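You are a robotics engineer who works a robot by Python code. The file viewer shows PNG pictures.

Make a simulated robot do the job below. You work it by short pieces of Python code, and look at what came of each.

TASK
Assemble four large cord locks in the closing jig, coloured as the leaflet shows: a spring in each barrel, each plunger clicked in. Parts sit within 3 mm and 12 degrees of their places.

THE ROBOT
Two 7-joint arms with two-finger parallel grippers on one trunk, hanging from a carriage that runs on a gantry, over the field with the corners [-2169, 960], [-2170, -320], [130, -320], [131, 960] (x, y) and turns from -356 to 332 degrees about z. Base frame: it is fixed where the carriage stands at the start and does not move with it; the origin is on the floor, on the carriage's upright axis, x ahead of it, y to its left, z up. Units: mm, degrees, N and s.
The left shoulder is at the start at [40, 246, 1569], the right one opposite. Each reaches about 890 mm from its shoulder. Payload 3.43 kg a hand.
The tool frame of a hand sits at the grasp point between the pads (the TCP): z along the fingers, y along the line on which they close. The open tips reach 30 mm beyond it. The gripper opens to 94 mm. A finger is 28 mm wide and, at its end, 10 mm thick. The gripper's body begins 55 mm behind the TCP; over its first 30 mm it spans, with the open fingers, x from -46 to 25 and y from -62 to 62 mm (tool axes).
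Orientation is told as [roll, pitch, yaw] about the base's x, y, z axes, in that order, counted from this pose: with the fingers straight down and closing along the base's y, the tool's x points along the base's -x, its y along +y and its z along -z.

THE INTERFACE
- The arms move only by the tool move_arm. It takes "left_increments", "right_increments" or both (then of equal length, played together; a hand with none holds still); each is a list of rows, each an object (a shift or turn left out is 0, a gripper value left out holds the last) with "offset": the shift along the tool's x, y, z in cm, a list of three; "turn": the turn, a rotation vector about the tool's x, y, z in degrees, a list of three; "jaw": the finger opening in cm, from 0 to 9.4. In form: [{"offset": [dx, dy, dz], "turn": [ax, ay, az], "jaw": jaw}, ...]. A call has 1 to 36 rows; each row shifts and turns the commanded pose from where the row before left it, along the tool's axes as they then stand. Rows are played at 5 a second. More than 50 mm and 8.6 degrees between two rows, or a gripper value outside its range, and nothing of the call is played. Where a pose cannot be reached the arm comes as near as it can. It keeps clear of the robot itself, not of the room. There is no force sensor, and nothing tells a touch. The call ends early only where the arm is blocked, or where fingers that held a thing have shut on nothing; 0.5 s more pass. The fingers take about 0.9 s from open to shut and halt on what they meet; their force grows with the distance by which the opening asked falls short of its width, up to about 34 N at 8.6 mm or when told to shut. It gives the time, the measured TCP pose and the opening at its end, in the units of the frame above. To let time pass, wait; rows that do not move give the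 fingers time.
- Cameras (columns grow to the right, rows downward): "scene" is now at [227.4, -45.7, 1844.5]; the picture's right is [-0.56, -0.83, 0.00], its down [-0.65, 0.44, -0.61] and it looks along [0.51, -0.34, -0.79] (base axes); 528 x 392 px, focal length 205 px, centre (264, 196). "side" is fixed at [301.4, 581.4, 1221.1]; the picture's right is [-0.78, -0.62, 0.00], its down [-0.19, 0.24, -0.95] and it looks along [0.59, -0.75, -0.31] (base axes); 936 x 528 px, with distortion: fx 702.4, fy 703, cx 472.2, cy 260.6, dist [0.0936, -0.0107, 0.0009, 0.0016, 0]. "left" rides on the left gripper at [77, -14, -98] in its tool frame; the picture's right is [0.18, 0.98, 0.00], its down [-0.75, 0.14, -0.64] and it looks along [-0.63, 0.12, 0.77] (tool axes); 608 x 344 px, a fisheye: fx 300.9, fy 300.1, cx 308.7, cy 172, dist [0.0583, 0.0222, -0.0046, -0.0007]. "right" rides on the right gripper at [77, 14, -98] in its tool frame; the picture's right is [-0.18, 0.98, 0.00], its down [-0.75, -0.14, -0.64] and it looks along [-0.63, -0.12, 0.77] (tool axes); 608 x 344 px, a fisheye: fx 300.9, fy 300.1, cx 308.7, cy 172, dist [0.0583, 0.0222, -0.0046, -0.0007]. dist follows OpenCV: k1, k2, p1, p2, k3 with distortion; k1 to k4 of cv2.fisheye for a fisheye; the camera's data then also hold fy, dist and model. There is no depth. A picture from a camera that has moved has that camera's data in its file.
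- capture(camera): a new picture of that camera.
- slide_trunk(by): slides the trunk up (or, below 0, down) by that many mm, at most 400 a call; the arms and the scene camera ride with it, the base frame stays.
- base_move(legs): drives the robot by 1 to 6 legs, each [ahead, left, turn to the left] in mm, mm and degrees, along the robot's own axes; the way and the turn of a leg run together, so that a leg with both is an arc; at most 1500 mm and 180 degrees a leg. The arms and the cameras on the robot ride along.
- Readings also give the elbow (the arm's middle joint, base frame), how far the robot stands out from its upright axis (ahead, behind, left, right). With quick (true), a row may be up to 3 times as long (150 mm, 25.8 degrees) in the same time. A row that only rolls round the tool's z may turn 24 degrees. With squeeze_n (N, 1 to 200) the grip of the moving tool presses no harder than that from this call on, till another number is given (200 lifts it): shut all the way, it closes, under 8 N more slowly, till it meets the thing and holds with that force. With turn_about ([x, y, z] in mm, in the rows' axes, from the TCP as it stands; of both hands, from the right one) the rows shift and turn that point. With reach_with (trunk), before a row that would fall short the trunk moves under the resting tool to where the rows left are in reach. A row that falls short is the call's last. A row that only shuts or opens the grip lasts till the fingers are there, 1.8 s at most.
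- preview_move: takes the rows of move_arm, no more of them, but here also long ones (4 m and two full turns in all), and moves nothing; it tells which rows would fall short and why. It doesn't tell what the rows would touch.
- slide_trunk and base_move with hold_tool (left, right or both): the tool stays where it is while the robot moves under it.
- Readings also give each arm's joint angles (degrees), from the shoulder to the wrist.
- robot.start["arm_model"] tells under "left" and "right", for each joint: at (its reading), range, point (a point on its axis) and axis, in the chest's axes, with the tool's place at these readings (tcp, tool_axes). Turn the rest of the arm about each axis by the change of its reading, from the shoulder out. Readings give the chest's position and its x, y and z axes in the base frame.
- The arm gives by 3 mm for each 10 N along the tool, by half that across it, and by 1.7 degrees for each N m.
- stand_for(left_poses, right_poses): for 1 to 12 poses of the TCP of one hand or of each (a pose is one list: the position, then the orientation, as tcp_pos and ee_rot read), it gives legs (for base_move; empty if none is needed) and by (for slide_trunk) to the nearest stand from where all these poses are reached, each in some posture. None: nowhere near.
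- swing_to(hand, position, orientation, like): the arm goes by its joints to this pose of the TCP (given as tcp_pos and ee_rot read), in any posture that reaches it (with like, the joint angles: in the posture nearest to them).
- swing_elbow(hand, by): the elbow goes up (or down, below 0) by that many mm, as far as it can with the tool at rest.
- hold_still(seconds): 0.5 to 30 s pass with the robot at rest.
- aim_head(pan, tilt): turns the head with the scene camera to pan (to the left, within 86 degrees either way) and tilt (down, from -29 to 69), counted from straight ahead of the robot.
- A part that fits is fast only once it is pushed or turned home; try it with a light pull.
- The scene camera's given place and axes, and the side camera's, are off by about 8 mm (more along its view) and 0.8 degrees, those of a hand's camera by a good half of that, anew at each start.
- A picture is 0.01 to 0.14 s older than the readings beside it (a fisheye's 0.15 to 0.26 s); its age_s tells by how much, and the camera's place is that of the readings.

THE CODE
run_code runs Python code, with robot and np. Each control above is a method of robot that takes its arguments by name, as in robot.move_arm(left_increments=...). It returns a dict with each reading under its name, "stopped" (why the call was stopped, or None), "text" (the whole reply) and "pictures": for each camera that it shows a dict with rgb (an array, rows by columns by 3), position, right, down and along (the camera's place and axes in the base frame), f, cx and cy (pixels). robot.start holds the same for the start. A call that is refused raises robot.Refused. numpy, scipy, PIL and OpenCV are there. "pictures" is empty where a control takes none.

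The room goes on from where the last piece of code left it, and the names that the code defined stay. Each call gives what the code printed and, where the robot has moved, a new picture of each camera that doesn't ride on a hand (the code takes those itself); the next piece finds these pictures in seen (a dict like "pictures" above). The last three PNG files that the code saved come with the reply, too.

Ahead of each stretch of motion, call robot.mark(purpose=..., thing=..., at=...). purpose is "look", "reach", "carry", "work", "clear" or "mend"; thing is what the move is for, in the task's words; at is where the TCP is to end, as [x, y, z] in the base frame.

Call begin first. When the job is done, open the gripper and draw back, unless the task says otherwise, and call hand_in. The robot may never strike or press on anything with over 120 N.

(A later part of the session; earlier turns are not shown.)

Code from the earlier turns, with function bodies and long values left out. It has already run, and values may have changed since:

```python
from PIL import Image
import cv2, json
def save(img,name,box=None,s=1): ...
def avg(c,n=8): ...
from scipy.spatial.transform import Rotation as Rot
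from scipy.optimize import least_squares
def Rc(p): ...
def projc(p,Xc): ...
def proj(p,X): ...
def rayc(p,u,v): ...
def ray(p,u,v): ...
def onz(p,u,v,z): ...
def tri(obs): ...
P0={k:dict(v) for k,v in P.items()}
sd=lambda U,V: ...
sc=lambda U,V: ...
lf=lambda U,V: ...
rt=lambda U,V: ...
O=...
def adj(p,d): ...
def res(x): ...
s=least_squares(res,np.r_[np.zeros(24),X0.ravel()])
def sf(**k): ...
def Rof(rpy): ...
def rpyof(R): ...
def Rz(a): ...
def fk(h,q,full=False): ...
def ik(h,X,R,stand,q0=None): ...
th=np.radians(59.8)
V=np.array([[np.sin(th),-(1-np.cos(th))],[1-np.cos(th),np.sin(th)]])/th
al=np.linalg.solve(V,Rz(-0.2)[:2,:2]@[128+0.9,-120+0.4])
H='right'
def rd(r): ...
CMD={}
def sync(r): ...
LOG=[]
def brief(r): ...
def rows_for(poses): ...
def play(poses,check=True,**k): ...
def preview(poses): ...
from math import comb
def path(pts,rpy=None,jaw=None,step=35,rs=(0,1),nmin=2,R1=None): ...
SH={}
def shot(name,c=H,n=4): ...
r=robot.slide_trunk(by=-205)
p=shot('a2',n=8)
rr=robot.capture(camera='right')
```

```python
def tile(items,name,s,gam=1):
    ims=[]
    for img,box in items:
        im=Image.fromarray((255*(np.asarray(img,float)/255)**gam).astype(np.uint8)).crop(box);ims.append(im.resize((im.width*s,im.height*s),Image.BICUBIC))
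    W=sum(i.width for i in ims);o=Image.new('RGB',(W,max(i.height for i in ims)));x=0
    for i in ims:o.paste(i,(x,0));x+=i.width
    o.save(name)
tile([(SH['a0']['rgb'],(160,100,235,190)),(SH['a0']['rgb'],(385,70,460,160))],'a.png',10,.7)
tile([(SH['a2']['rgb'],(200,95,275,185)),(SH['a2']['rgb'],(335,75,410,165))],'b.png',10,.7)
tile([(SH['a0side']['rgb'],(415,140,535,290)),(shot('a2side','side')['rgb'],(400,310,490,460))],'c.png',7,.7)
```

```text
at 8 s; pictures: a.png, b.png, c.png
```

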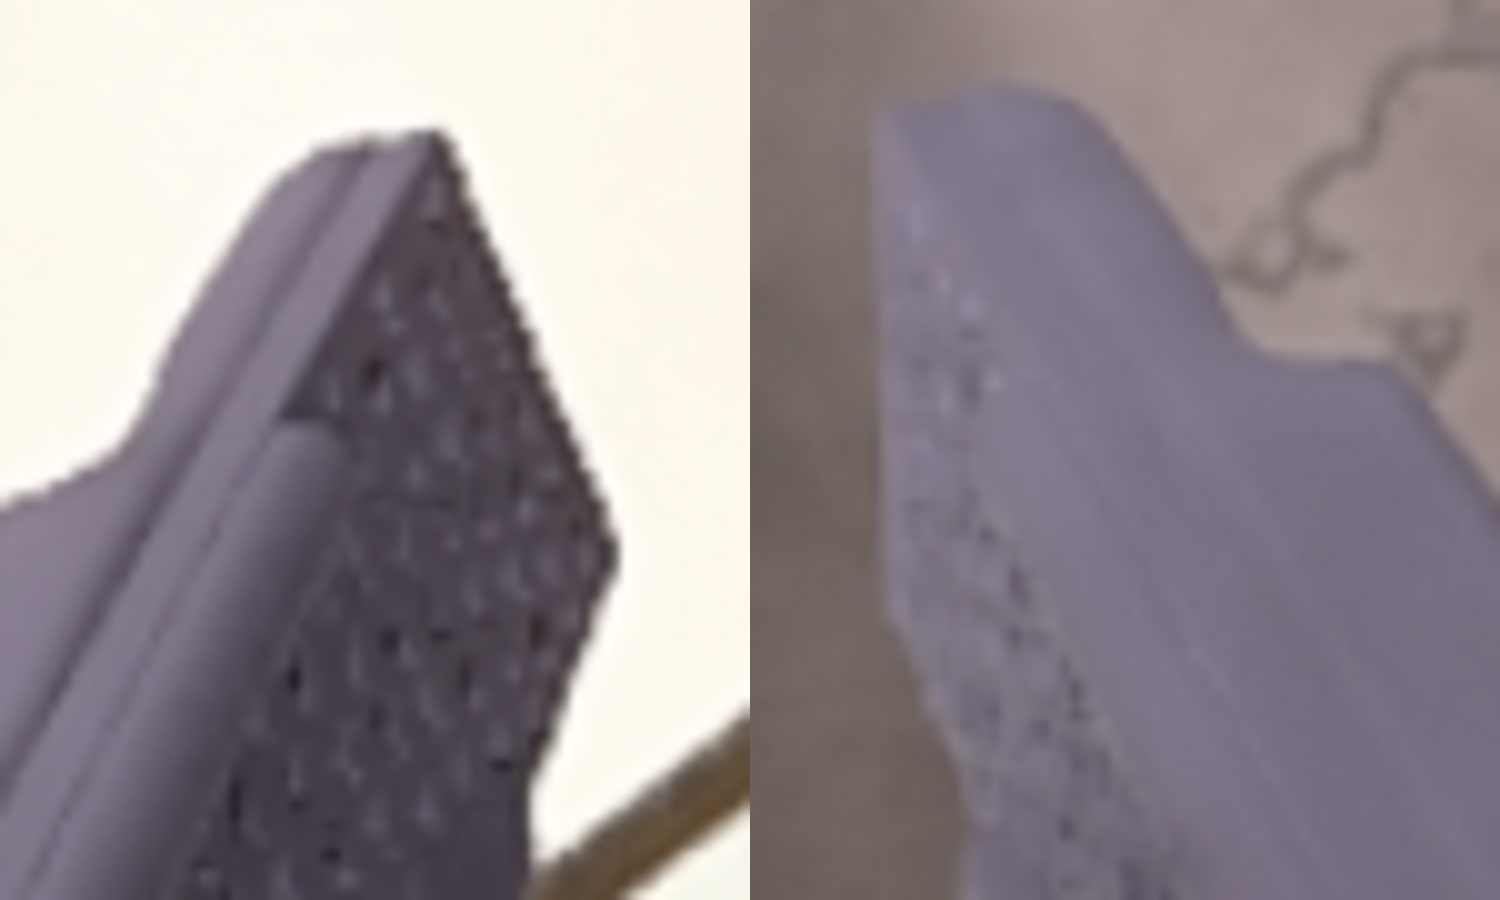

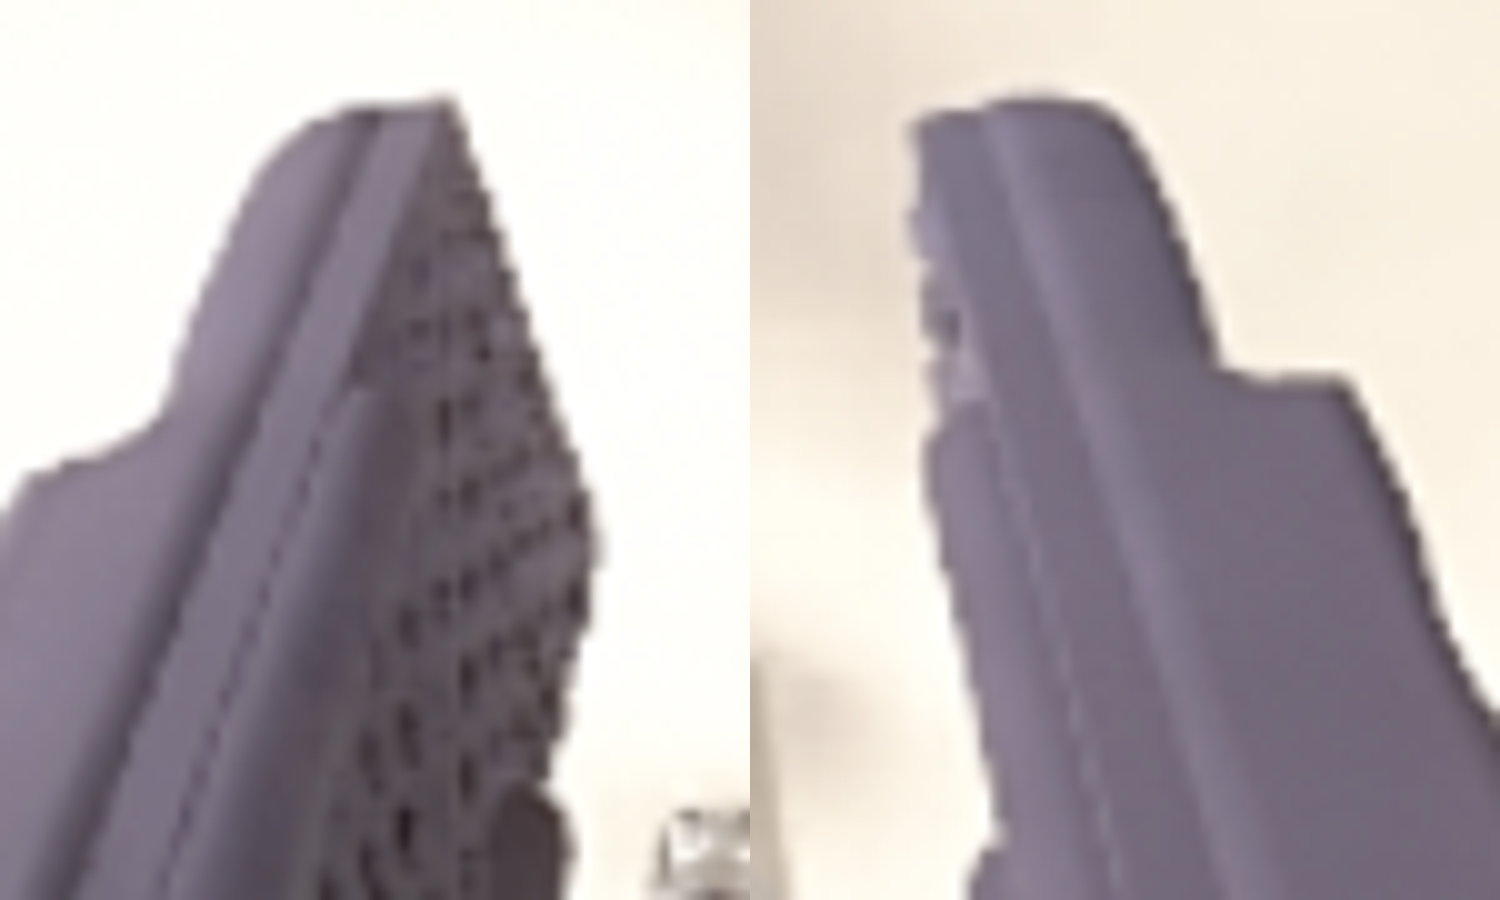

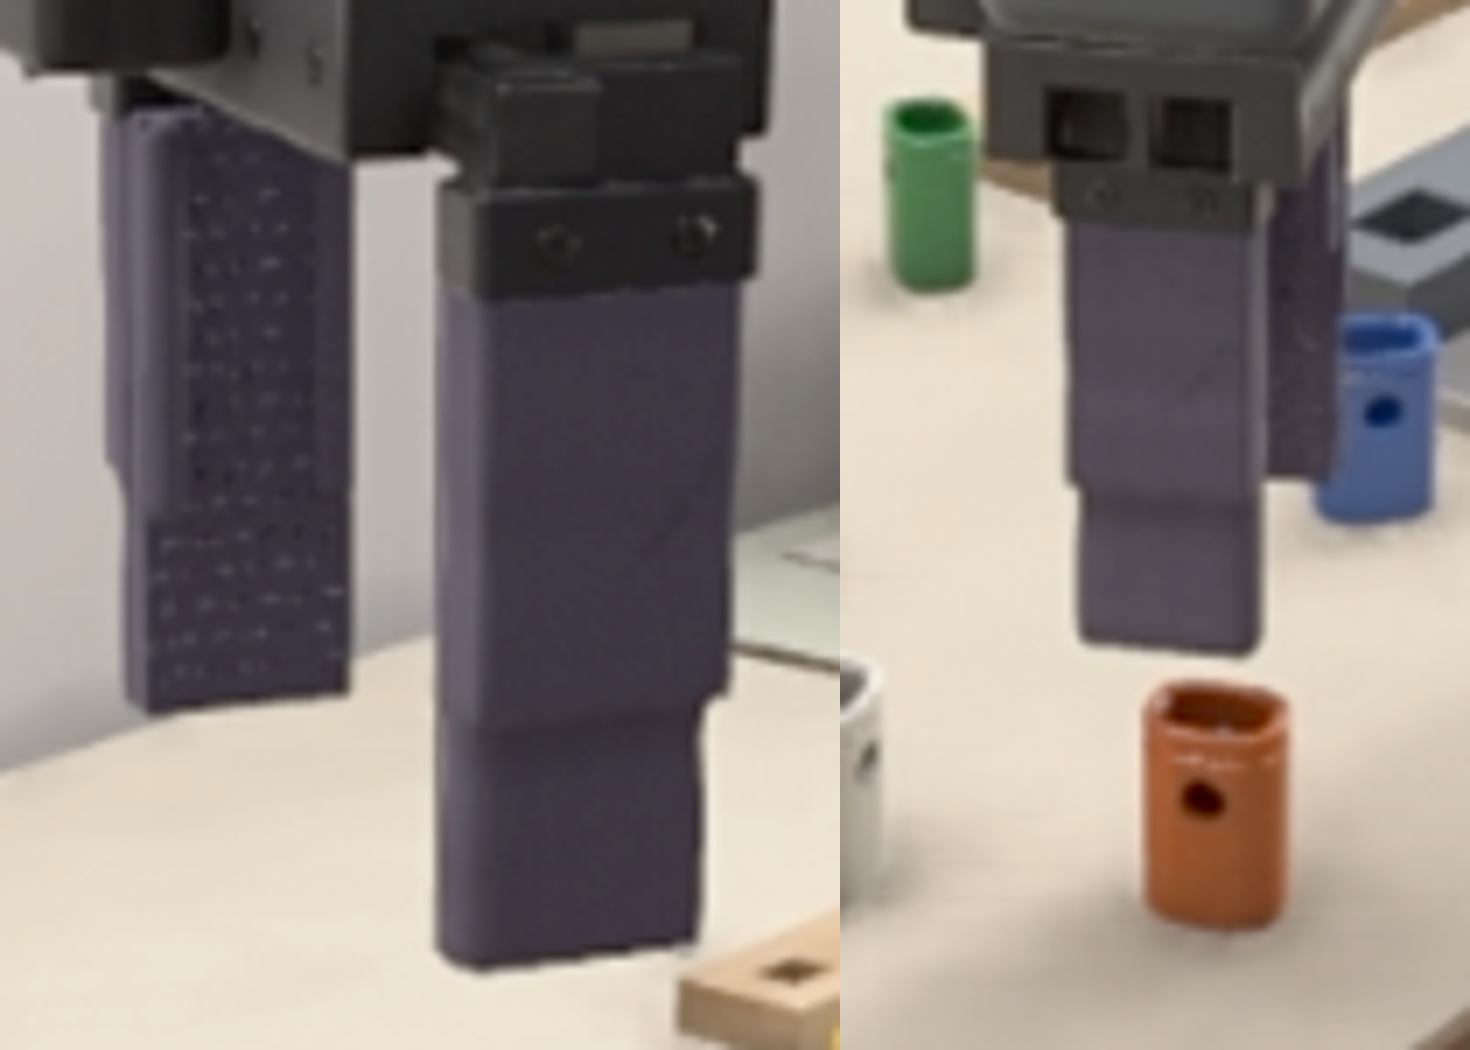

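```python
from scipy.ndimage import map_coordinates, gaussian_filter1d
from scipy.spatial import ConvexHull
HEp=np.array([77,14.4,-98.]);az=np.radians(10.6);el=np.radians(50)
_r=np.array([-np.sin(az),np.cos(az),0]);_a=np.array([-np.cos(el)*np.cos(az),-np.cos(el)*np.sin(az),np.sin(el)]);HER=np.array([_r,np.cross(_a,_r),_a]).T
rv=lambda d:Rot.from_rotvec(np.radians(d)).as_matrix()
for nm,c in [('r0','right'),('l0','left'),('s0','side')]:
    p=dict(P0[c]);p['img']=p['rgb'].astype(np.float32);p['cam']=c;p['X'],p['R']=rd(robot.start);p['w']=93.8;SH[nm]=p
PV={};PR={}   # values; priors (mean, sigma)
def setp(k,v,sig=None,mean=None):
    PV[k]=np.array(v,float)
    if sig is not None: PR[k]=(np.array(v if mean is None else mean,float),np.array(sig,float)*np.ones(len(v)))
def base_pose(nm):
    p=SH[nm]
    if 'bp' not in p:
        R2=Rc(p)@HER.T;R=p['R']@Rot.from_rotvec(.5*Rot.from_matrix(p['R'].T@R2).as_rotvec()).as_matrix()
        p['bp']=(.5*(p['X']+p['position']-R@HEp),R)
    if 'T'+nm not in PV: setp('T'+nm,np.zeros(6),[.6,.6,.6,.12,.12,.12])
    return p['bp']
def tool(nm,V):
    X,R=base_pose(nm);d=V['T'+nm];return X+d[:3],rv(d[3:])@R
def cam(nm,V):
    p=SH[nm]
    if p['cam']=='right':
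        X,R=tool(nm,V);h=V['he'];return X+R@(HEp+h[:3]),R@HER@rv(h[3:])
    if 'Rc' not in p:p['Rc']=Rc(p)
    d=V[p['cam']];return p['position']+p['Rc']@d[:3],p['Rc']@rv(d[3:])
def pj(nm,V,X):
    C,R=cam(nm,V);return projc(SH[nm],(np.atleast_2d(X)-C)@R)
def bk(nm,u,v,z):
    C,R=cam(nm,PV);d=R@rayc(SH[nm],u,v);return C+d*(z-C[2])/d[2]
setp('he',np.zeros(6),[3,3,3,.35,.35,.35]);setp('side',s.x[:6],[5,5,9,.5,.5,.5],np.zeros(6));setp('left',s.x[12:18],[3,3,4,.35,.35,.35],np.zeros(6))
for nm in ['r0','a0','a1','a2']: base_pose(nm)
setp('tab',[778],30);setp('fing',[14,30,0],[.3,.3,.3])
setp('jig',[869,-224,802,0],[30,30,30,5]);setp('jigd',[52,10.5,12.5,22,104,0,18],[5,5,5,5,8,.01,5]) # pitch, pocket half x, half y, block half x, half y, -, height
setp('bar',[12,9.3,37,3.2,.8],[3,3,5,1,.3])
def se(a,b,n,N=72):
    t=np.linspace(0,2*np.pi,N,endpoint=False);c,s_=np.cos(t),np.sin(t);rr=(np.abs(c)**n+np.abs(s_)**n)**(-1/n)
    return np.stack([a*c*rr,b*s_*rr],1)
def rings(l): return np.vstack([np.c_[se(a,b,n),np.full(72,z)] for a,b,n,z in l])
def barrel_local(V):
    a,b,Hh,n,e=V['bar'];return rings([(a-e,b-e,n,0),(a,b,n,e),(a,b,n,Hh-e),(a-e,b-e,n,Hh)])
def on_table(k,V,L): x,y,yaw=V[k];return L@Rz(yaw).T+[x,y,V['tab'][0]]
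def in_jig(V,L): j=V['jig'];return np.asarray(L,float)@Rz(j[3]).T+j[:3]
def jig_corners(V):
    pit,hx,hy,bx,by,_,hh=V['jigd'];sq=np.array([[-1,1],[1,1],[1,-1],[-1,-1]]);L=[]
    for i in range(4): L+=list(np.c_[sq*[hx,hy]+[0,(1.5-i)*pit],np.zeros(4)])
    L+=list(np.c_[sq*[bx,by],np.zeros(4)]);L+=list(np.c_[sq*[bx,by],-hh*np.ones(4)])
    return in_jig(V,L)
def tipc(nm,V,sx,sy,w=None):
    X,R=tool(nm,V);f=V['fing'];return X+R@[sx*f[0],sy*((SH[nm]['w'] if w is None else w)/2+f[2]),f[1]]
PTS=[]
def addpt(nm,fn,u,v,sig=.5): PTS.append((nm,fn,np.array([u,v]),sig))
for nm,tn,sx,sy,u,v in [('a0','a0',1,-1,203.7,112.7),('a0','a0',-1,-1,222,155.5),('a0','a0',1,1,397.5,80.5),('a0','a0',-1,1,398.7,131),('a2','a2',1,-1,245.2,104.5),('a2','a2',-1,-1,260.3,149),('a2','a2',1,1,351,87),('a0side','a0',-1,-1,436.4,242),('a0side','a0',1,-1,465,238.9)]:
    addpt(nm,lambda V,tn=tn,sx=sx,sy=sy:tipc(tn,V,sx,sy),u,v,.4)
FPTS=list(PTS)
for k,v in [('orange',[759,48,27]),('white',[814,84,104]),('blue',[825,-77,48]),('green',[964,-102,149])]: setp(k,v,[30,30,30])
top=lambda k:(lambda V:on_table(k,V,np.array([0,0,V['bar'][2]])))
cmap={'side':'s0','left':'l0','right':'r0'}
for k in ['orange','white','blue','green']:
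    for c,u,v in O[k+'_top']:
        if c in cmap: addpt(cmap[c],top(k),u,v)
for nm,k,u,v in [('a2','orange',240+440/8,45+397/8),('a2','white',240+670/8,45+1048/8),('a2','blue',858/8,80+464/8),('a1','blue',1344/7,345/7),('a1','green',1194/7,933/7),('a1','orange',301.5,24),('a1','white',316.5,71.5),('a0','orange',169.5,15.5),('a0','white',167,63.5),('a0','green',30.3,53.7)]: addpt(nm,top(k),u,v,.7)
jc=lambda i:(lambda V:jig_corners(V)[i])
for i,U,V_ in [(0,513,552),(1,546,683),(2,373,627),(3,333,503),(16,603,503),(17,668,782),(20,690,412)]: addpt('a2',jc(i),U/8,80+V_/8)
for i,U,V_ in [(0,1091,433),(2,973,503),(12,440,315),(14,355,385),(16,1162,402),(17,1150,582),(18,312,418),(19,295,249)]: addpt('a1',jc(i),U/7,V_/7)
for i,U,V_ in [(16,655,555),(17,546,516),(19,1056,343)]: addpt('s0',jc(i),350+U/5,240+V_/5)
def solve(free,pts=(),edges=(),extra=None,show=True):
    n=[len(PV[k]) for k in free];ix=np.r_[0,np.cumsum(n)]
    def f(x):
        V=dict(PV)
        for i,k in enumerate(free):V[k]=x[ix[i]:ix[i+1]]
        r=[(V[k]-PR[k][0])/PR[k][1] for k in free if k in PR]
        for nm,fn,uv,sg in pts: r.append((pj(nm,V,fn(V))[0]-uv)/sg)
        for e in edges:
            d=e['res'](V)/e['sig'];r.append(np.sign(d)*np.sqrt(np.log1p(d*d)))
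        if extra: r.append(extra(V))
        return np.concatenate(r)
    so=least_squares(f,np.concatenate([PV[k] for k in free]),diff_step=None,x_scale='jac',max_nfev=25,ftol=1e-5)
    sd_=np.sqrt(np.diag(np.linalg.pinv(so.jac.T@so.jac)))
    for i,k in enumerate(free):
        PV[k]=so.x[ix[i]:ix[i+1]].copy()
        if show: print(k,PV[k],'+-',sd_[ix[i]:ix[i+1]])
    return so
so=solve(['he','side','left','tab','fing','jig','jigd','orange','white','blue','green','Tr0','Ta0','Ta1','Ta2'],PTS);print(so.cost)
for nm,fn,uv,sg in FPTS: print(nm,pj(nm,PV,fn(PV))[0]-uv)
```

```text
he [-3.83  2.29 -0.01 -0.26  0.14 -0.46] +- [0.51 0.38 0.68 0.16 0.13 0.08]
side [ -1.02  -2.25 -12.61  -0.01  -0.47  -0.36] +- [1.85 1.75 4.15 0.13 0.14 0.19]
left [-1.6  -0.48 -0.49  0.08 -0.19 -0.03] +- [2.29 2.24 3.74 0.24 0.24 0.34]
tab [775.08] +- [1.3]
fing [13.73 30.01  0.44] +- [0.1  0.3  0.18]
jig [ 871.83 -223.78  801.01   -0.13] +- [1.44 1.82 1.56 0.21]
jigd [ 51.73   9.43  12.58  19.81 104.42  -0.    16.99] +- [0.37 0.23 0.25 0.26 0.68 0.01 0.65]
orange [762.54  45.05  27.  ] +- [ 0.79  0.61 30.  ]
white [817.    81.58 104.  ] +- [ 1.02  0.69 30.  ]
blue [829.12 -79.46  48.  ] +- [ 1.15  1.1  30.  ]
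green [ 967.56 -102.56  149.  ] +- [ 1.89  1.46 30.  ]
Tr0 [ 0.1  -0.07  0.07  0.01 -0.04 -0.04] +- [0.58 0.58 0.59 0.11 0.11 0.1 ]
Ta0 [ 0.35 -0.   -0.13 -0.03 -0.08  0.03] +- [0.54 0.54 0.56 0.11 0.1  0.11]
Ta1 [-0.42  0.54 -0.04  0.11  0.08  0.02] +- [0.52 0.5  0.58 0.1  0.1  0.1 ]
Ta2 [-0.01 -0.44  0.06 -0.03  0.01 -0.04] +- [0.52 0.51 0.54 0.11 0.12 0.1 ]
23.89449371359221
a0 [ 0.06 -0.07]
a0 [0.06 0.18]
a0 [0.28 0.38]
a0 [-0.26 -0.87]
a2 [ 0.07 -0.18]
a2 [0.12 0.64]
a2 [-0.27 -0.06]
a0side [-0.36 -0.06]
a0side [ 0.39 -0.07]
at 8 s; pictures: none, as the robot has not moved
```

```python
def grip_mask(nm):
    p=SH[nm]
    m=np.zeros(p['rgb'].shape[:2],np.uint8)
    if p['cam']=='right':
        cv2.fillPoly(m,[np.array([[80,344],[84,292],[96,222],[156,218],[196,216],[250,220],[385,200],[390,186],[470,176],[522,176],[548,344]])],1)
        X,R=tool(nm,PV);w=p['w']/2
        for sy in (-1,1):
            for y0,y1,z0,z1 in [(0,11,-60,30),(-1.5,18,-60,4)]:
                B=np.array([[x,sy*(w+y),z] for x in(-14.2,0,14.2) for y in(y0,y1) for z in np.linspace(z0,z1,5)])
                uv=pj(nm,PV,B@R.T+X);cv2.fillConvexPoly(m,cv2.convexHull((uv-.5).round().astype(np.int32)),1)
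        m=cv2.dilate(m,np.ones((5,5),np.uint8))
    return m
def find_edges(nm,uv,nn,rng=2.5,thr=10,chan=None):
    img=SH[nm]['img'] if chan is None else chan(SH[nm]['img'])[...,None]
    ts=np.arange(-rng-1,rng+1.01,.125);tt=np.stack([-nn[:,1],nn[:,0]],1)
    pr=0
    for o in(-.7,0,.7):
        q=uv[:,None]+ts[None,:,None]*nn[:,None]+o*tt[:,None]-.5
        pr=pr+np.stack([map_coordinates(img[...,c],[q[...,1],q[...,0]],order=1,mode='nearest') for c in range(img.shape[2])],-1)/3
    g=gaussian_filter1d(pr,4,axis=1,order=1,mode='nearest')*8
    g=np.linalg.norm(g,axis=2) if chan is None else np.maximum(-g[...,0],0)
    gw=g*np.exp(-.5*(ts/(rng*.8))**2);pk=np.zeros_like(g,bool);pk[:,1:-1]=(g[:,1:-1]>=g[:,:-2])&(g[:,1:-1]>g[:,2:])
    i=np.clip(np.argmax(gw*pk,1),1,len(ts)-2);a=np.arange(len(i));g0,g1,g2=g[a,i-1],g[a,i],g[a,i+1]
    t=ts[i]+.125*.5*(g0-g2)/(g0-2*g1+g2-1e-9);e=uv+t[:,None]*nn
    m=grip_mask(nm);h,w=m.shape;ok=(g1>thr)&(np.abs(t)<rng)&(uv[:,0]>2)&(uv[:,0]<w-2)&(uv[:,1]>2)&(uv[:,1]<h-2)
    ok&=m[np.clip(uv[:,1].astype(int),0,h-1),np.clip(uv[:,0].astype(int),0,w-1)]==0
    return e,ok
def inside(nm,fn,uv,mg=1.5):
    h=cv2.convexHull(pj(nm,PV,fn(PV)).astype(np.float32));return np.array([cv2.pointPolygonTest(h,(float(a),float(b)),True)>-mg for a,b in uv])
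def e_hull(nm,fn,occ=(),rng=2.5,thr=10,sig=.35,sel=None,chan=None):
    q=pj(nm,PV,fn(PV));h=q[ConvexHull(q).vertices];h=np.vstack([h,h[:1]]);d=np.diff(h,axis=0);l=np.linalg.norm(d,axis=1);L=np.r_[0,np.cumsum(l)]
    s_=np.arange(0,L[-1],1.5);i=np.searchsorted(L,s_,'right')-1;uv=h[i]+d[i]*((s_-L[i])/l[i])[:,None];nn=np.stack([d[i,1],-d[i,0]],1)/l[i][:,None]
    e,ok=find_edges(nm,uv,nn,rng,thr,chan)
    for o in occ: ok&=~inside(nm,o,uv)
    if sel: ok&=sel(uv,nn)
    e,nn=e[ok],nn[ok];c=(e*nn).sum(1)
    return dict(nm=nm,e=e,sig=sig,res=lambda V:(pj(nm,V,fn(V))@nn.T).max(0)-c,draw=lambda:[(lambda q:q[np.r_[ConvexHull(q).vertices,ConvexHull(q).vertices[0]]])(pj(nm,PV,fn(PV)))])
def e_lines(nm,fn,segs,occ=(),rng=2.5,thr=10,sig=.35,sel=None):
    C=fn(PV);I=[];J=[];F=[]
    for i,j in segs:
        f=np.linspace(0,1,60);q=pj(nm,PV,C[i]+f[:,None]*(C[j]-C[i]));L=np.r_[0,np.cumsum(np.linalg.norm(np.diff(q,axis=0),axis=1))]
        ff=np.interp(np.arange(1.5,L[-1]-1.5,1.5 if L[-1]<70 else 3),L,f);F+=list(ff);I+=[i]*len(ff);J+=[j]*len(ff)
    I,J,F=np.array(I),np.array(J),np.array(F)[:,None]
    uv=pj(nm,PV,C[I]+F*(C[J]-C[I]));d=pj(nm,PV,C[I]+(F+1e-3)*(C[J]-C[I]))-uv;nn=np.stack([d[:,1],-d[:,0]],1)/np.linalg.norm(d,axis=1)[:,None]
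    e,ok=find_edges(nm,uv,nn,rng,thr)
    for o in occ: ok&=~inside(nm,o,uv,2.5)
    if sel: ok&=sel(uv,nn)
    e,nn,I,J,F=e[ok],nn[ok],I[ok],J[ok],F[ok]
    def res(V): C=fn(V);return ((pj(nm,V,C[I]+F*(C[J]-C[I]))-e)*nn).sum(1)
    return dict(nm=nm,e=e,sig=sig,res=res,draw=lambda:[pj(nm,PV,fn(PV)[i]+np.linspace(0,1,20)[:,None]*(fn(PV)[j]-fn(PV)[i])) for i,j in segs])
def overlay(nm,edges,box,s,gam=1,extra=()):
    im=np.array(Image.fromarray((255*(SH[nm]['img']/255)**gam).astype(np.uint8)).crop(box).resize(((box[2]-box[0])*s,(box[3]-box[1])*s),Image.BICUBIC))
    T=lambda q:(((q-box[:2])*s-.5)*16).round().astype(np.int32)
    for e in edges:
        if e['nm']!=nm: continue
        for l in e['draw'](): cv2.polylines(im,[T(l)],False,(0,220,220),1,cv2.LINE_AA,4)
        for q in T(e['e']): cv2.circle(im,(int(q[0]),int(q[1])),24,(255,0,255),-1,cv2.LINE_AA,4)
    for X in extra: cv2.polylines(im,[T(pj(nm,PV,X))],True,(0,200,0),1,cv2.LINE_AA,4)
    return im
def hs(ims,name):
    h=max(i.shape[0] for i in ims);Image.fromarray(np.hstack([np.pad(i,((0,h-i.shape[0]),(0,0),(0,0))) for i in ims])).save(name)
quad=lambda i:[(4*i+k,4*i+(k+1)%4) for k in range(4)]
JS=sum([quad(i) for i in range(5)],[])
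bt=lambda k:(lambda V:on_table(k,V,barrel_local(V)))
def edges0():
    E=[e_lines('a1',jig_corners,JS),e_lines('a2',jig_corners,JS),e_lines('s0',jig_corners,JS,[bt('blue')],rng=1.5)]
    for nm,ks in [('a2',['orange','blue','green']),('a1',['orange','blue','green']),('a0',['orange','green']),('s0',['orange','blue','green','white']),('r0',['orange']),('l0',['orange'])]:
        for k in ks:E.append(e_hull(nm,bt(k),rng=2))
    return E
FREE=['he','side','left','tab','fing','jig','jigd','bar','orange','white','blue','green','Tr0','Ta0','Ta1','Ta2']
import time;t0=time.time()
for it in range(3):
    E=edges0();so=solve(FREE,PTS,E,show=it==2)
print(so.cost,time.time()-t0)
hs([overlay('a2',E,(260,45,350,195),7),overlay('a2',E,(0,80,150,250),6)],'a.png')
hs([overlay('a1',E,(30,0,340,150),5)],'b.png');hs([overlay('s0',E,(370,290,580,450),7)],'c.png')
```

```text
he [-3.21  2.89  0.05 -0.51 -0.02 -0.52] +- [0.37 0.27 0.55 0.1  0.09 0.08]
side [-0.17  0.27 -8.09  0.2  -0.53 -0.3 ] +- [1.36 0.85 2.17 0.05 0.11 0.08]
left [-1.41  1.03 -4.75  0.06 -0.13 -0.05] +- [2.2  2.19 2.77 0.24 0.23 0.31]
tab [777.92] +- [0.99]
fing [13.77 30.03  0.53] +- [0.09 0.3  0.15]
jig [ 872.13 -223.52  802.99   -0.03] +- [0.93 1.14 0.95 0.12]
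jigd [ 51.73   9.5   12.42  19.97 104.17   0.    17.2 ] +- [0.2  0.06 0.08 0.08 0.38 0.01 0.57]
bar [11.56  8.39 35.54  3.08  0.59] +- [0.06 0.05 0.3  0.08 0.17]
orange [762.96  44.87  25.6 ] +- [0.54 0.45 0.61]
white [817.47  81.85 108.03] +- [0.68 0.49 1.34]
blue [829.63 -79.55  50.21] +- [0.71 0.69 1.11]
green [ 968.07 -102.46  149.77] +- [1.1  0.88 1.04]
Tr0 [-0.02  0.12  0.32  0.09 -0.08  0.04] +- [0.57 0.57 0.57 0.1  0.1  0.1 ]
Ta0 [ 0.21 -0.33 -0.58 -0.05 -0.17  0.04] +- [0.45 0.48 0.49 0.09 0.08 0.07]
Ta1 [-0.55  0.65  0.17  0.18  0.17 -0.  ] +- [0.46 0.43 0.5  0.08 0.09 0.07]
Ta2 [ 0.4  -0.4  -0.02 -0.12 -0.07 -0.1 ] +- [0.44 0.44 0.47 0.08 0.08 0.07]
350.95595603045126 14.487427711486816
at 8 s; pictures: a.png, b.png, c.png
```

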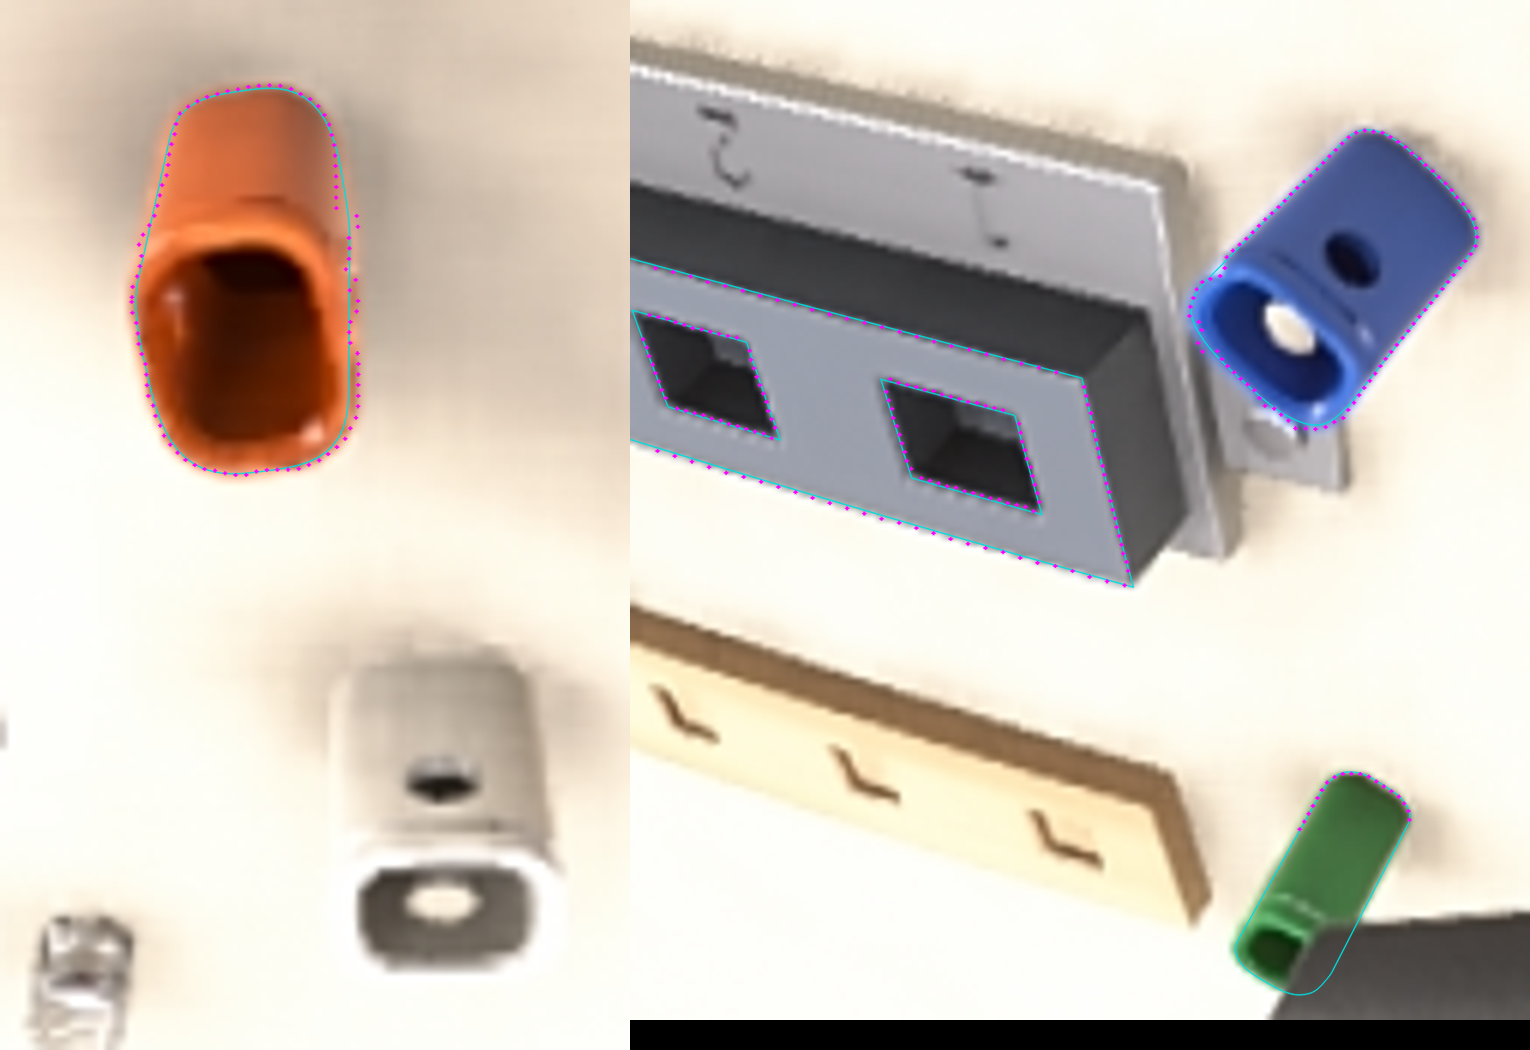

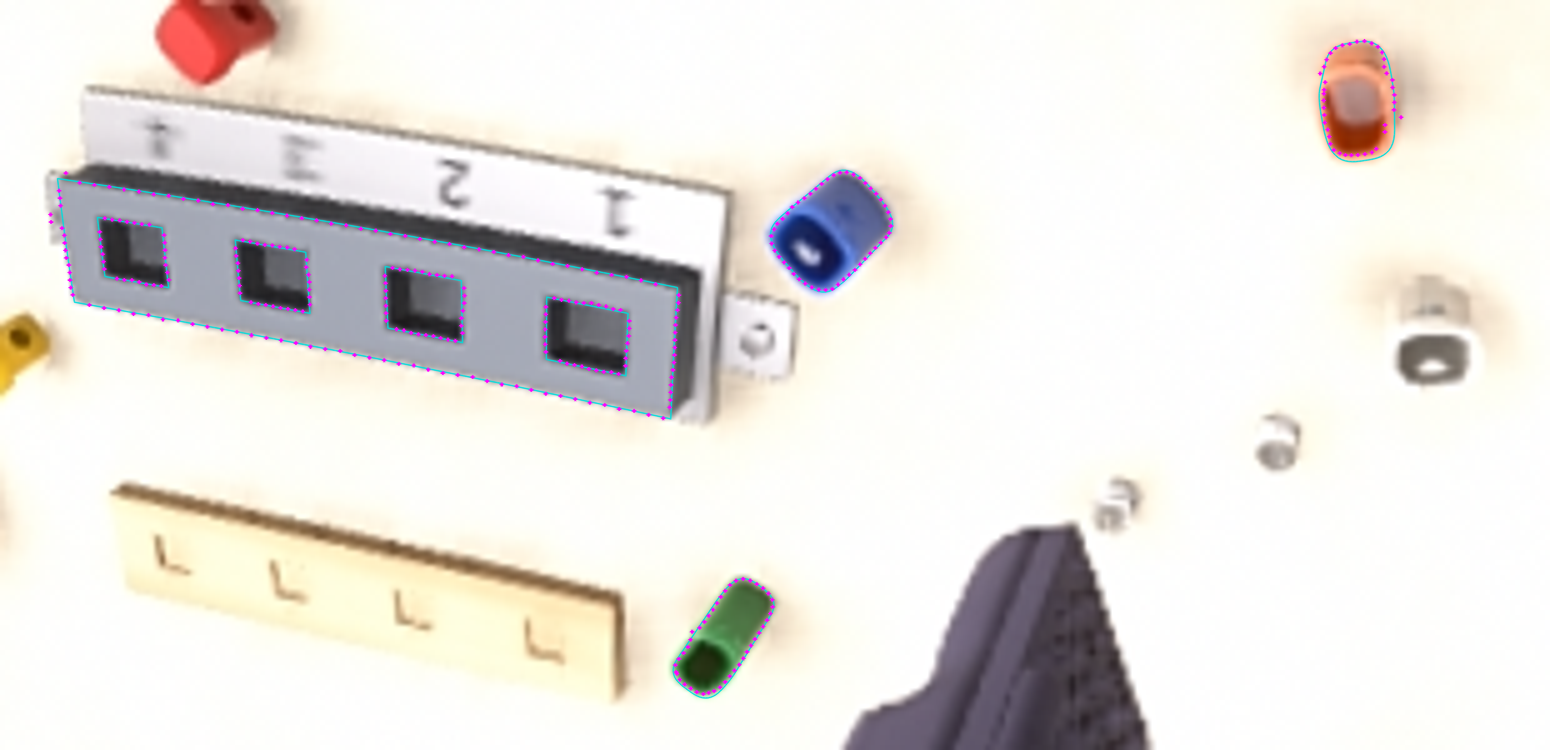

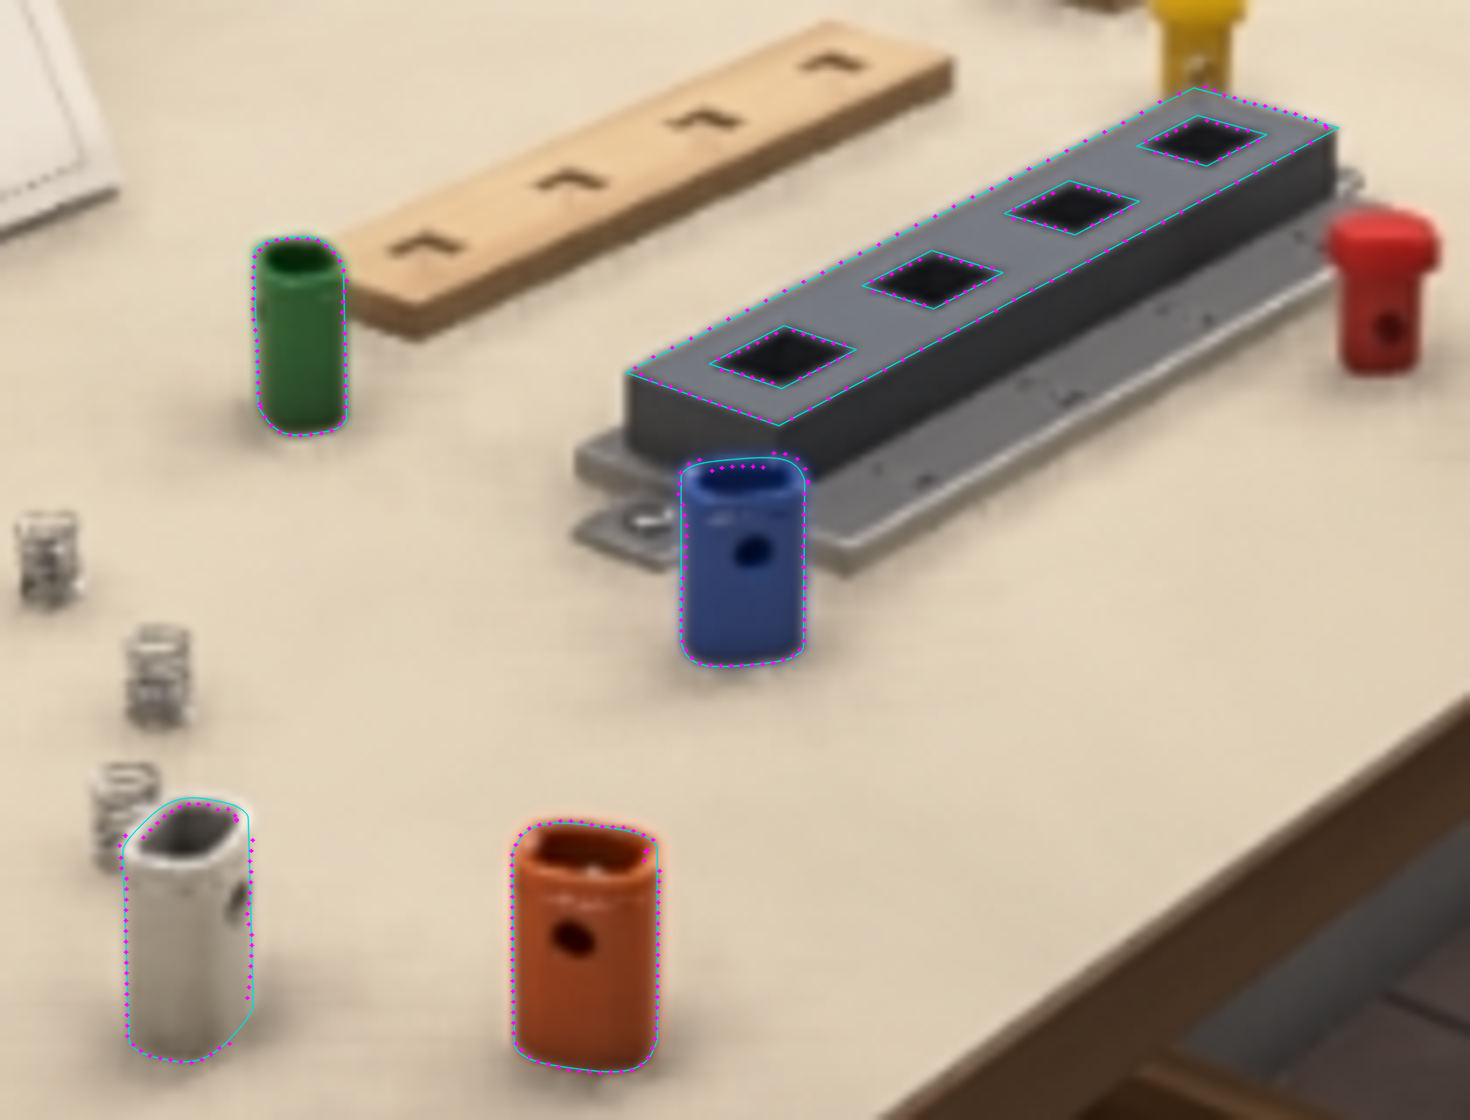

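```python
def edges0():
    E=[e_lines('a1',jig_corners,JS,rng=1.5),e_lines('a2',jig_corners,JS),e_lines('s0',jig_corners,JS,[bt('blue')],rng=1.5)]
    for nm,ks in [('a2',['orange','blue','green']),('a1',['blue','green']),('a0',['green']),('s0',['orange','blue','green']),('r0',['orange']),('l0',['orange'])]:
        for k in ks:E.append(e_hull(nm,bt(k),rng=1.5,sig=.5))
    E.append(e_hull('s0',bt('white'),rng=1.5,sig=.5,sel=lambda uv,nn:nn[:,1]>-.1))
    return E
E0e=edges0();so=solve(FREE,PTS,E0e,show=False)
for k in ['he','tab','jig','jigd','bar','orange','white','blue','green']:print(k,PV[k])
def offs(nm):
    X,R=tool(nm,PV);p=SH[nm];return X-p['cX'],Rot.from_matrix(R@p['cR'].T).as_rotvec(degrees=True)
for nm in ['a0','a1','a2']:print(nm,offs(nm))
o=offs('a2')[0]
G=np.r_[PV['orange'][:2],PV['tab'][0]+36-13+30]
robot.mark(purpose='reach',thing='orange barrel',at=G.tolist())
r=play(path([G-o+[0,0,25],G-o],[0,0,PV['orange'][2]],jaw=34,step=20))
time.sleep(.3);p=shot('a3');base_pose('a3');shot('a3side','side')
E=[e_lines('a3',jig_corners,JS),e_hull('a3',bt('orange')),e_hull('a3',bt('blue'))]
hs([overlay('a3',E,(0,60,400,260),4)],'a.png')
```

```text
he [-3.3   2.71 -0.11 -0.44  0.04 -0.49]
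tab [778.37]
jig [ 871.57 -222.87  803.23   -0.04]
jigd [ 51.61   9.47  12.38  19.91 103.89  -0.    17.14]
bar [11.54  8.4  35.48  3.09  0.59]
orange [762.75  44.83  25.12]
white [817.19  81.62 109.24]
blue [829.14 -79.22  50.14]
green [ 966.92 -101.85  149.8 ]
a0 (array([ 0.47, -0.65, -0.52]), array([-0.04, -0.09,  0.06]))
a1 (array([-0.46,  0.75, -2.55]), array([0.27, 0.49, 0.12]))
a2 (array([ 0.21,  1.21, -1.85]), array([-0.11,  0.28,  0.22]))
t 9.3 pos [760.5  42.1 832. ] rot [0.3, 0.1, 25.1] w 33.7 | cmd [762.54  43.62 833.22] [ 0.    0.   25.12] | q [11.5, 6.0, 26.6, 79.1, 10.2, -92.1, -2.1] chest 1364.2 stopped None
at 9 s; pictures: scene, side, a.png
```

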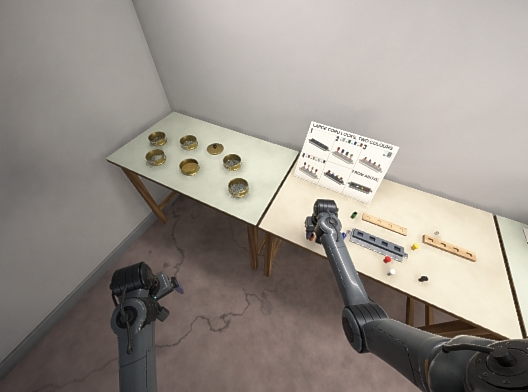

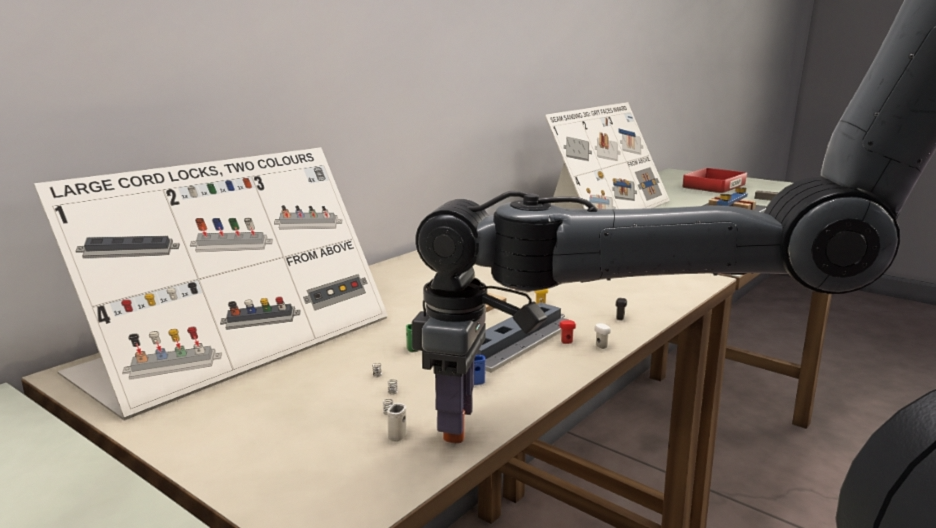

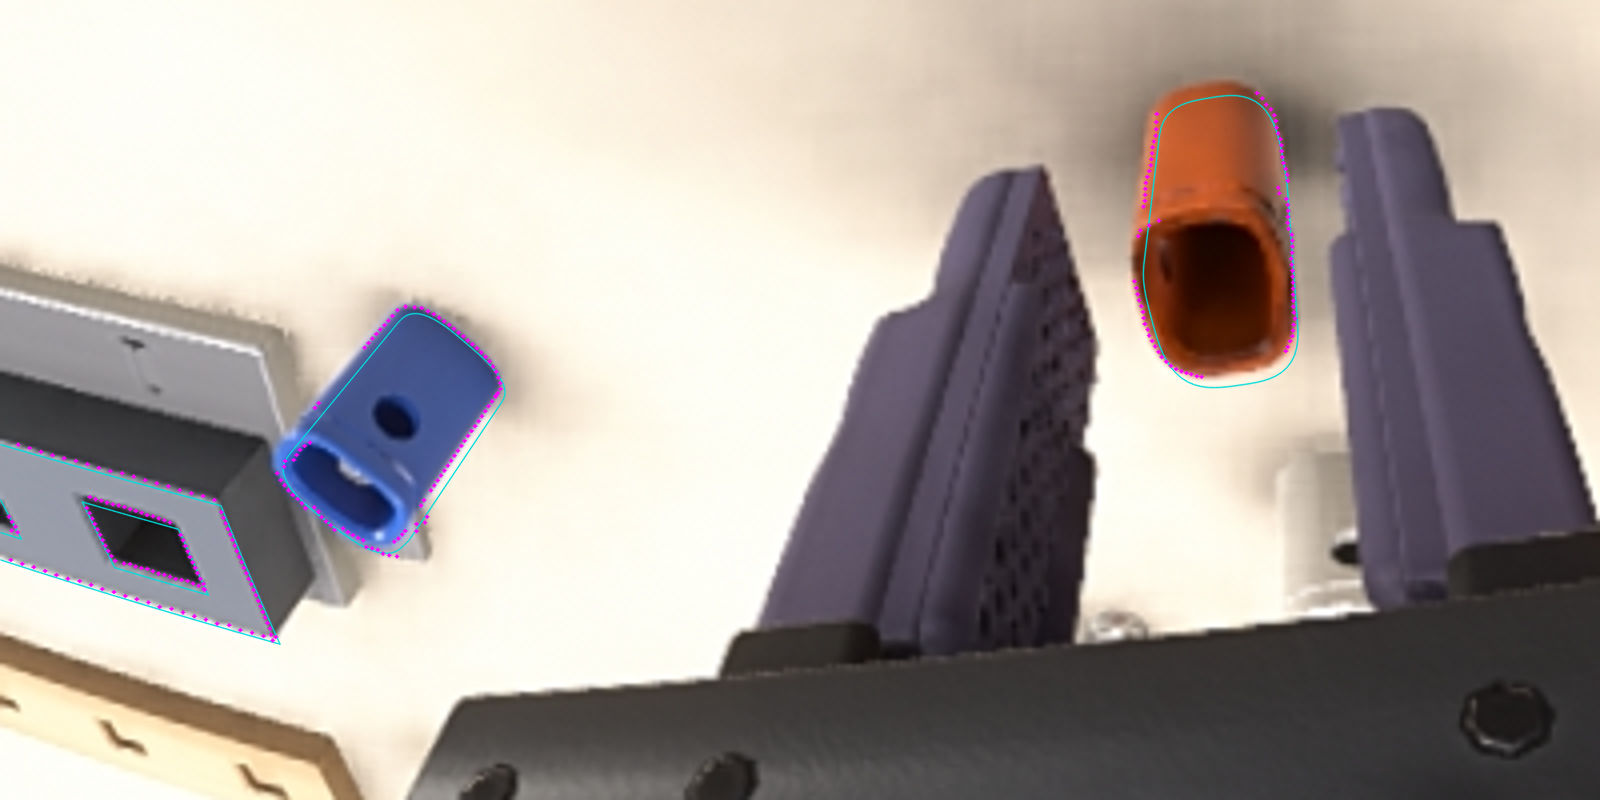

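```python
for k in PR:
    if k[0]=='T':PR[k]=(np.zeros(6),np.array([.9,.9,.9,.13,.13,.13]))
_bp=base_pose
def base_pose(nm):
    if 'T'+nm not in PV: setp('T'+nm,np.zeros(6),[.9,.9,.9,.13,.13,.13])
    return _bp(nm)
for rng in (4,2,1.5):
    E3=[e_lines('a3',jig_corners,JS,[bt('blue')],rng=rng),e_hull('a3',bt('orange'),rng=rng,sig=.5),e_hull('a3',bt('blue'),rng=rng,sig=.5)]
    solve(['Ta3'],[],E3,show=False)
FREE+=['Ta3'];solve(FREE,PTS,E0e+E3)
for nm in ['a0','a1','a2','a3']:print(nm,offs(nm),SH[nm]['X'],SH[nm]['bp'][0],tool(nm,PV)[0])
X,R=tool('a3',PV);print('barrel top in tool',R.T@(top('orange')(PV)-X),rpyof(R))
hs([overlay('a3',E3,(0,60,400,260),4)],'a.png')
```

```text
he [-3.65  2.85  0.36 -0.42 -0.04 -0.51] +- [0.39 0.27 0.6  0.1  0.1  0.08]
side [ 0.13 -0.3  -4.87  0.13 -0.53 -0.38] +- [1.49 1.08 2.91 0.06 0.11 0.09]
left [-1.85  0.72 -3.74  0.05 -0.16 -0.01] +- [2.2  2.21 3.1  0.24 0.23 0.3 ]
tab [778.49] +- [1.13]
fing [13.72 30.02  0.41] +- [0.09 0.3  0.16]
jig [ 871.26 -222.75  803.15   -0.01] +- [1.09 1.32 1.06 0.13]
jigd [ 51.65   9.47  12.32  19.91 103.71  -0.    17.14] +- [0.24 0.06 0.08 0.1  0.47 0.01 0.57]
bar [11.55  8.58 35.38  2.91  0.51] +- [0.06 0.05 0.33 0.07 0.18]
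orange [762.35  44.52  24.88] +- [0.62 0.51 0.6 ]
white [816.71  81.3  109.54] +- [0.79 0.58 1.69]
blue [828.73 -79.26  51.91] +- [0.84 0.78 1.1 ]
green [ 966.28 -101.71  150.11] +- [1.35 0.98 1.57]
Tr0 [-0.06  0.28  0.7   0.11 -0.08  0.04] +- [0.82 0.83 0.83 0.11 0.11 0.11]
Ta0 [-0.15 -0.56 -0.85 -0.02 -0.14  0.09] +- [0.66 0.69 0.67 0.1  0.1  0.09]
Ta1 [-1.17  0.33  0.09  0.26  0.15  0.05] +- [0.63 0.57 0.76 0.09 0.1  0.08]
Ta2 [-0.06 -0.9   0.37 -0.02 -0.01 -0.04] +- [0.5  0.5  0.54 0.08 0.09 0.07]
Ta3 [ 1.5   1.01 -0.52 -0.25 -0.03 -0.19] +- [0.52 0.52 0.59 0.09 0.1  0.08]
a0 (array([ 0.18, -1.08, -0.81]), array([ 0.01, -0.08,  0.08])) [ 641.3  164.4 1083.2] [ 641.63  163.89 1083.24] [ 641.48  163.32 1082.39]
a1 (array([-1.06,  0.49, -2.51]), array([0.34, 0.48, 0.18])) [ 759.3   48.4 1081.3] [ 759.11   48.16 1080.4 ] [ 757.94   48.49 1080.49]
a2 (array([-0.24,  0.77, -1.6 ]), array([-0.02,  0.32,  0.28])) [758.   49.4 875.9] [758.83  49.67 876.03] [758.76  48.77 876.4 ]
a3 (array([-0.1 , -0.12, -1.95]), array([-0.01,  0.12, -0.17])) [760.5  42.1 832. ] [760.94  42.49 831.8 ] [762.44  43.5  831.27]
barrel top in tool [-0.39  0.96 17.4 ] [ 0.04  0.11 24.95]
at 9 s; pictures: a.png
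```

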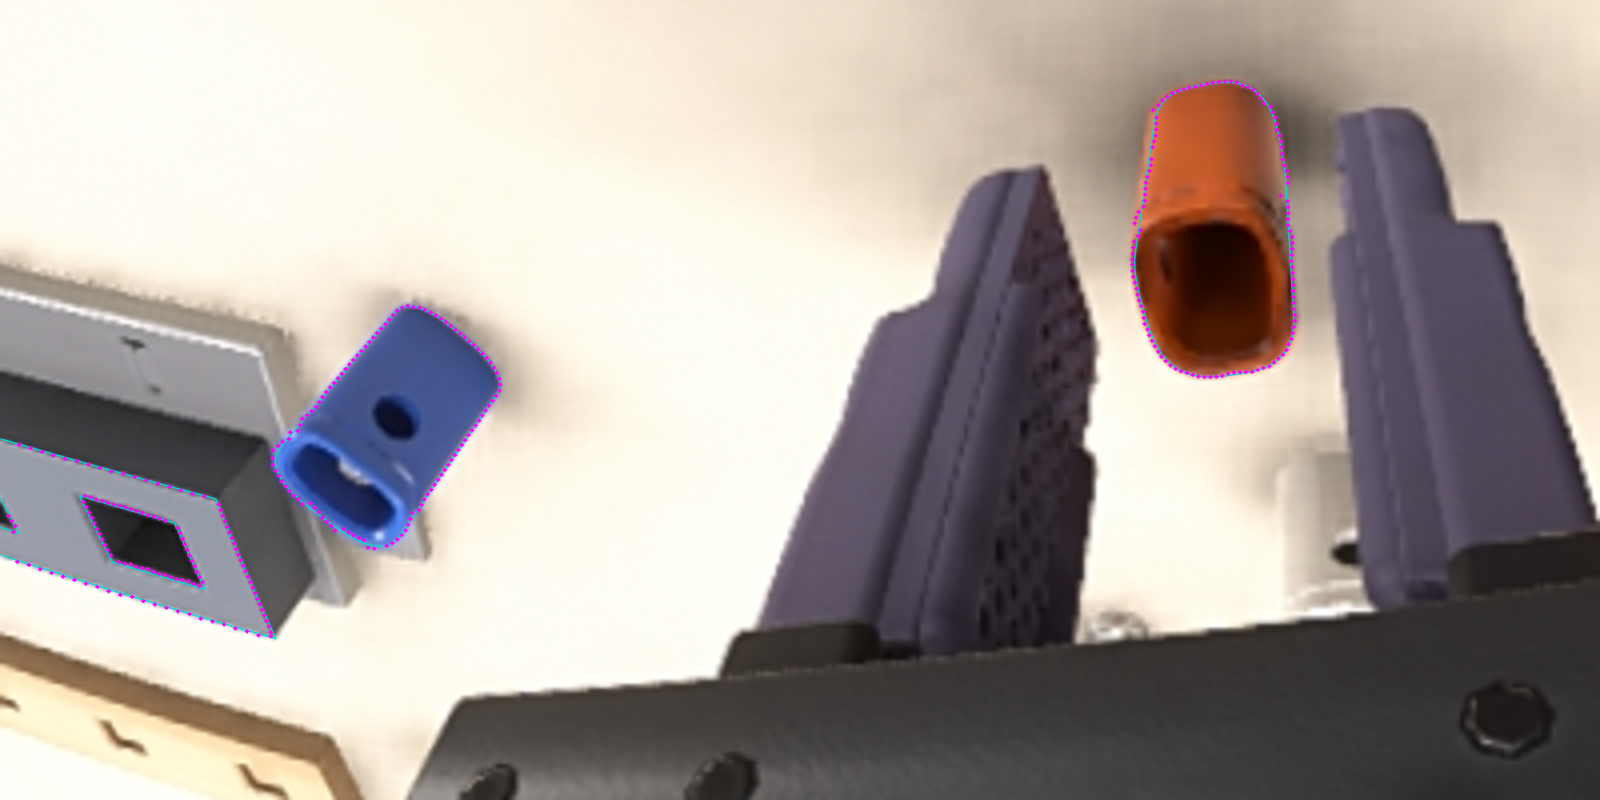

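```python
def grip(j,**k): return play([(CMD['X'],CMD['R'],j)],**k)
def look(nm,side=True):
    time.sleep(.35);shot(nm);base_pose(nm)
    if side: shot(nm+'side','side')
def pocket(i,V=None):
    V=V or PV;return in_jig(V,[0,(2.5-i)*V['jigd'][0],0])
r=grip(0,squeeze_n=20);look('a4')
assert 13<r['right_gripper_width']<19
OFF=np.array([-.3,0,-1.9])
G=pocket(1)+[0,0,53+4]
robot.mark(purpose='carry',thing='orange barrel',at=(G-[0,0,21]).tolist())
c=CMD['X'];g=G-OFF
r=play(path([[c[0],c[1],925],[g[0],g[1],925],g],[0,0,90],rs=(.12,.9),step=32))
look('a5')
E=[e_lines('a5',jig_corners,JS)]
hs([overlay('a5',E,(190,0,430,200),6)],'a.png');hs([overlay('a4',[],(240,50,380,190),6)],'b.png')
```

```text
t 10.6 pos [760.6  42.6 832.5] rot [0.3, 0.1, 25.1] w 17.5 | cmd [762.54  43.62 833.22] [ 0.    0.   25.12] | q [11.6, 6.0, 26.5, 79.1, 10.2, -92.1, -2.0] chest 1364.1 stopped None
t 13.9 pos [ 870.6 -143.8  859.8] rot [0.0, 0.1, 89.8] w 17.5 | cmd [ 871.57 -145.27  862.05] [ 0.  0. 90.] | q [12.7, 17.0, 54.3, 72.4, -12.4, -93.5, -73.2] chest 1364.3 stopped None
at 14 s; pictures: scene, side, a.png, b.png
```

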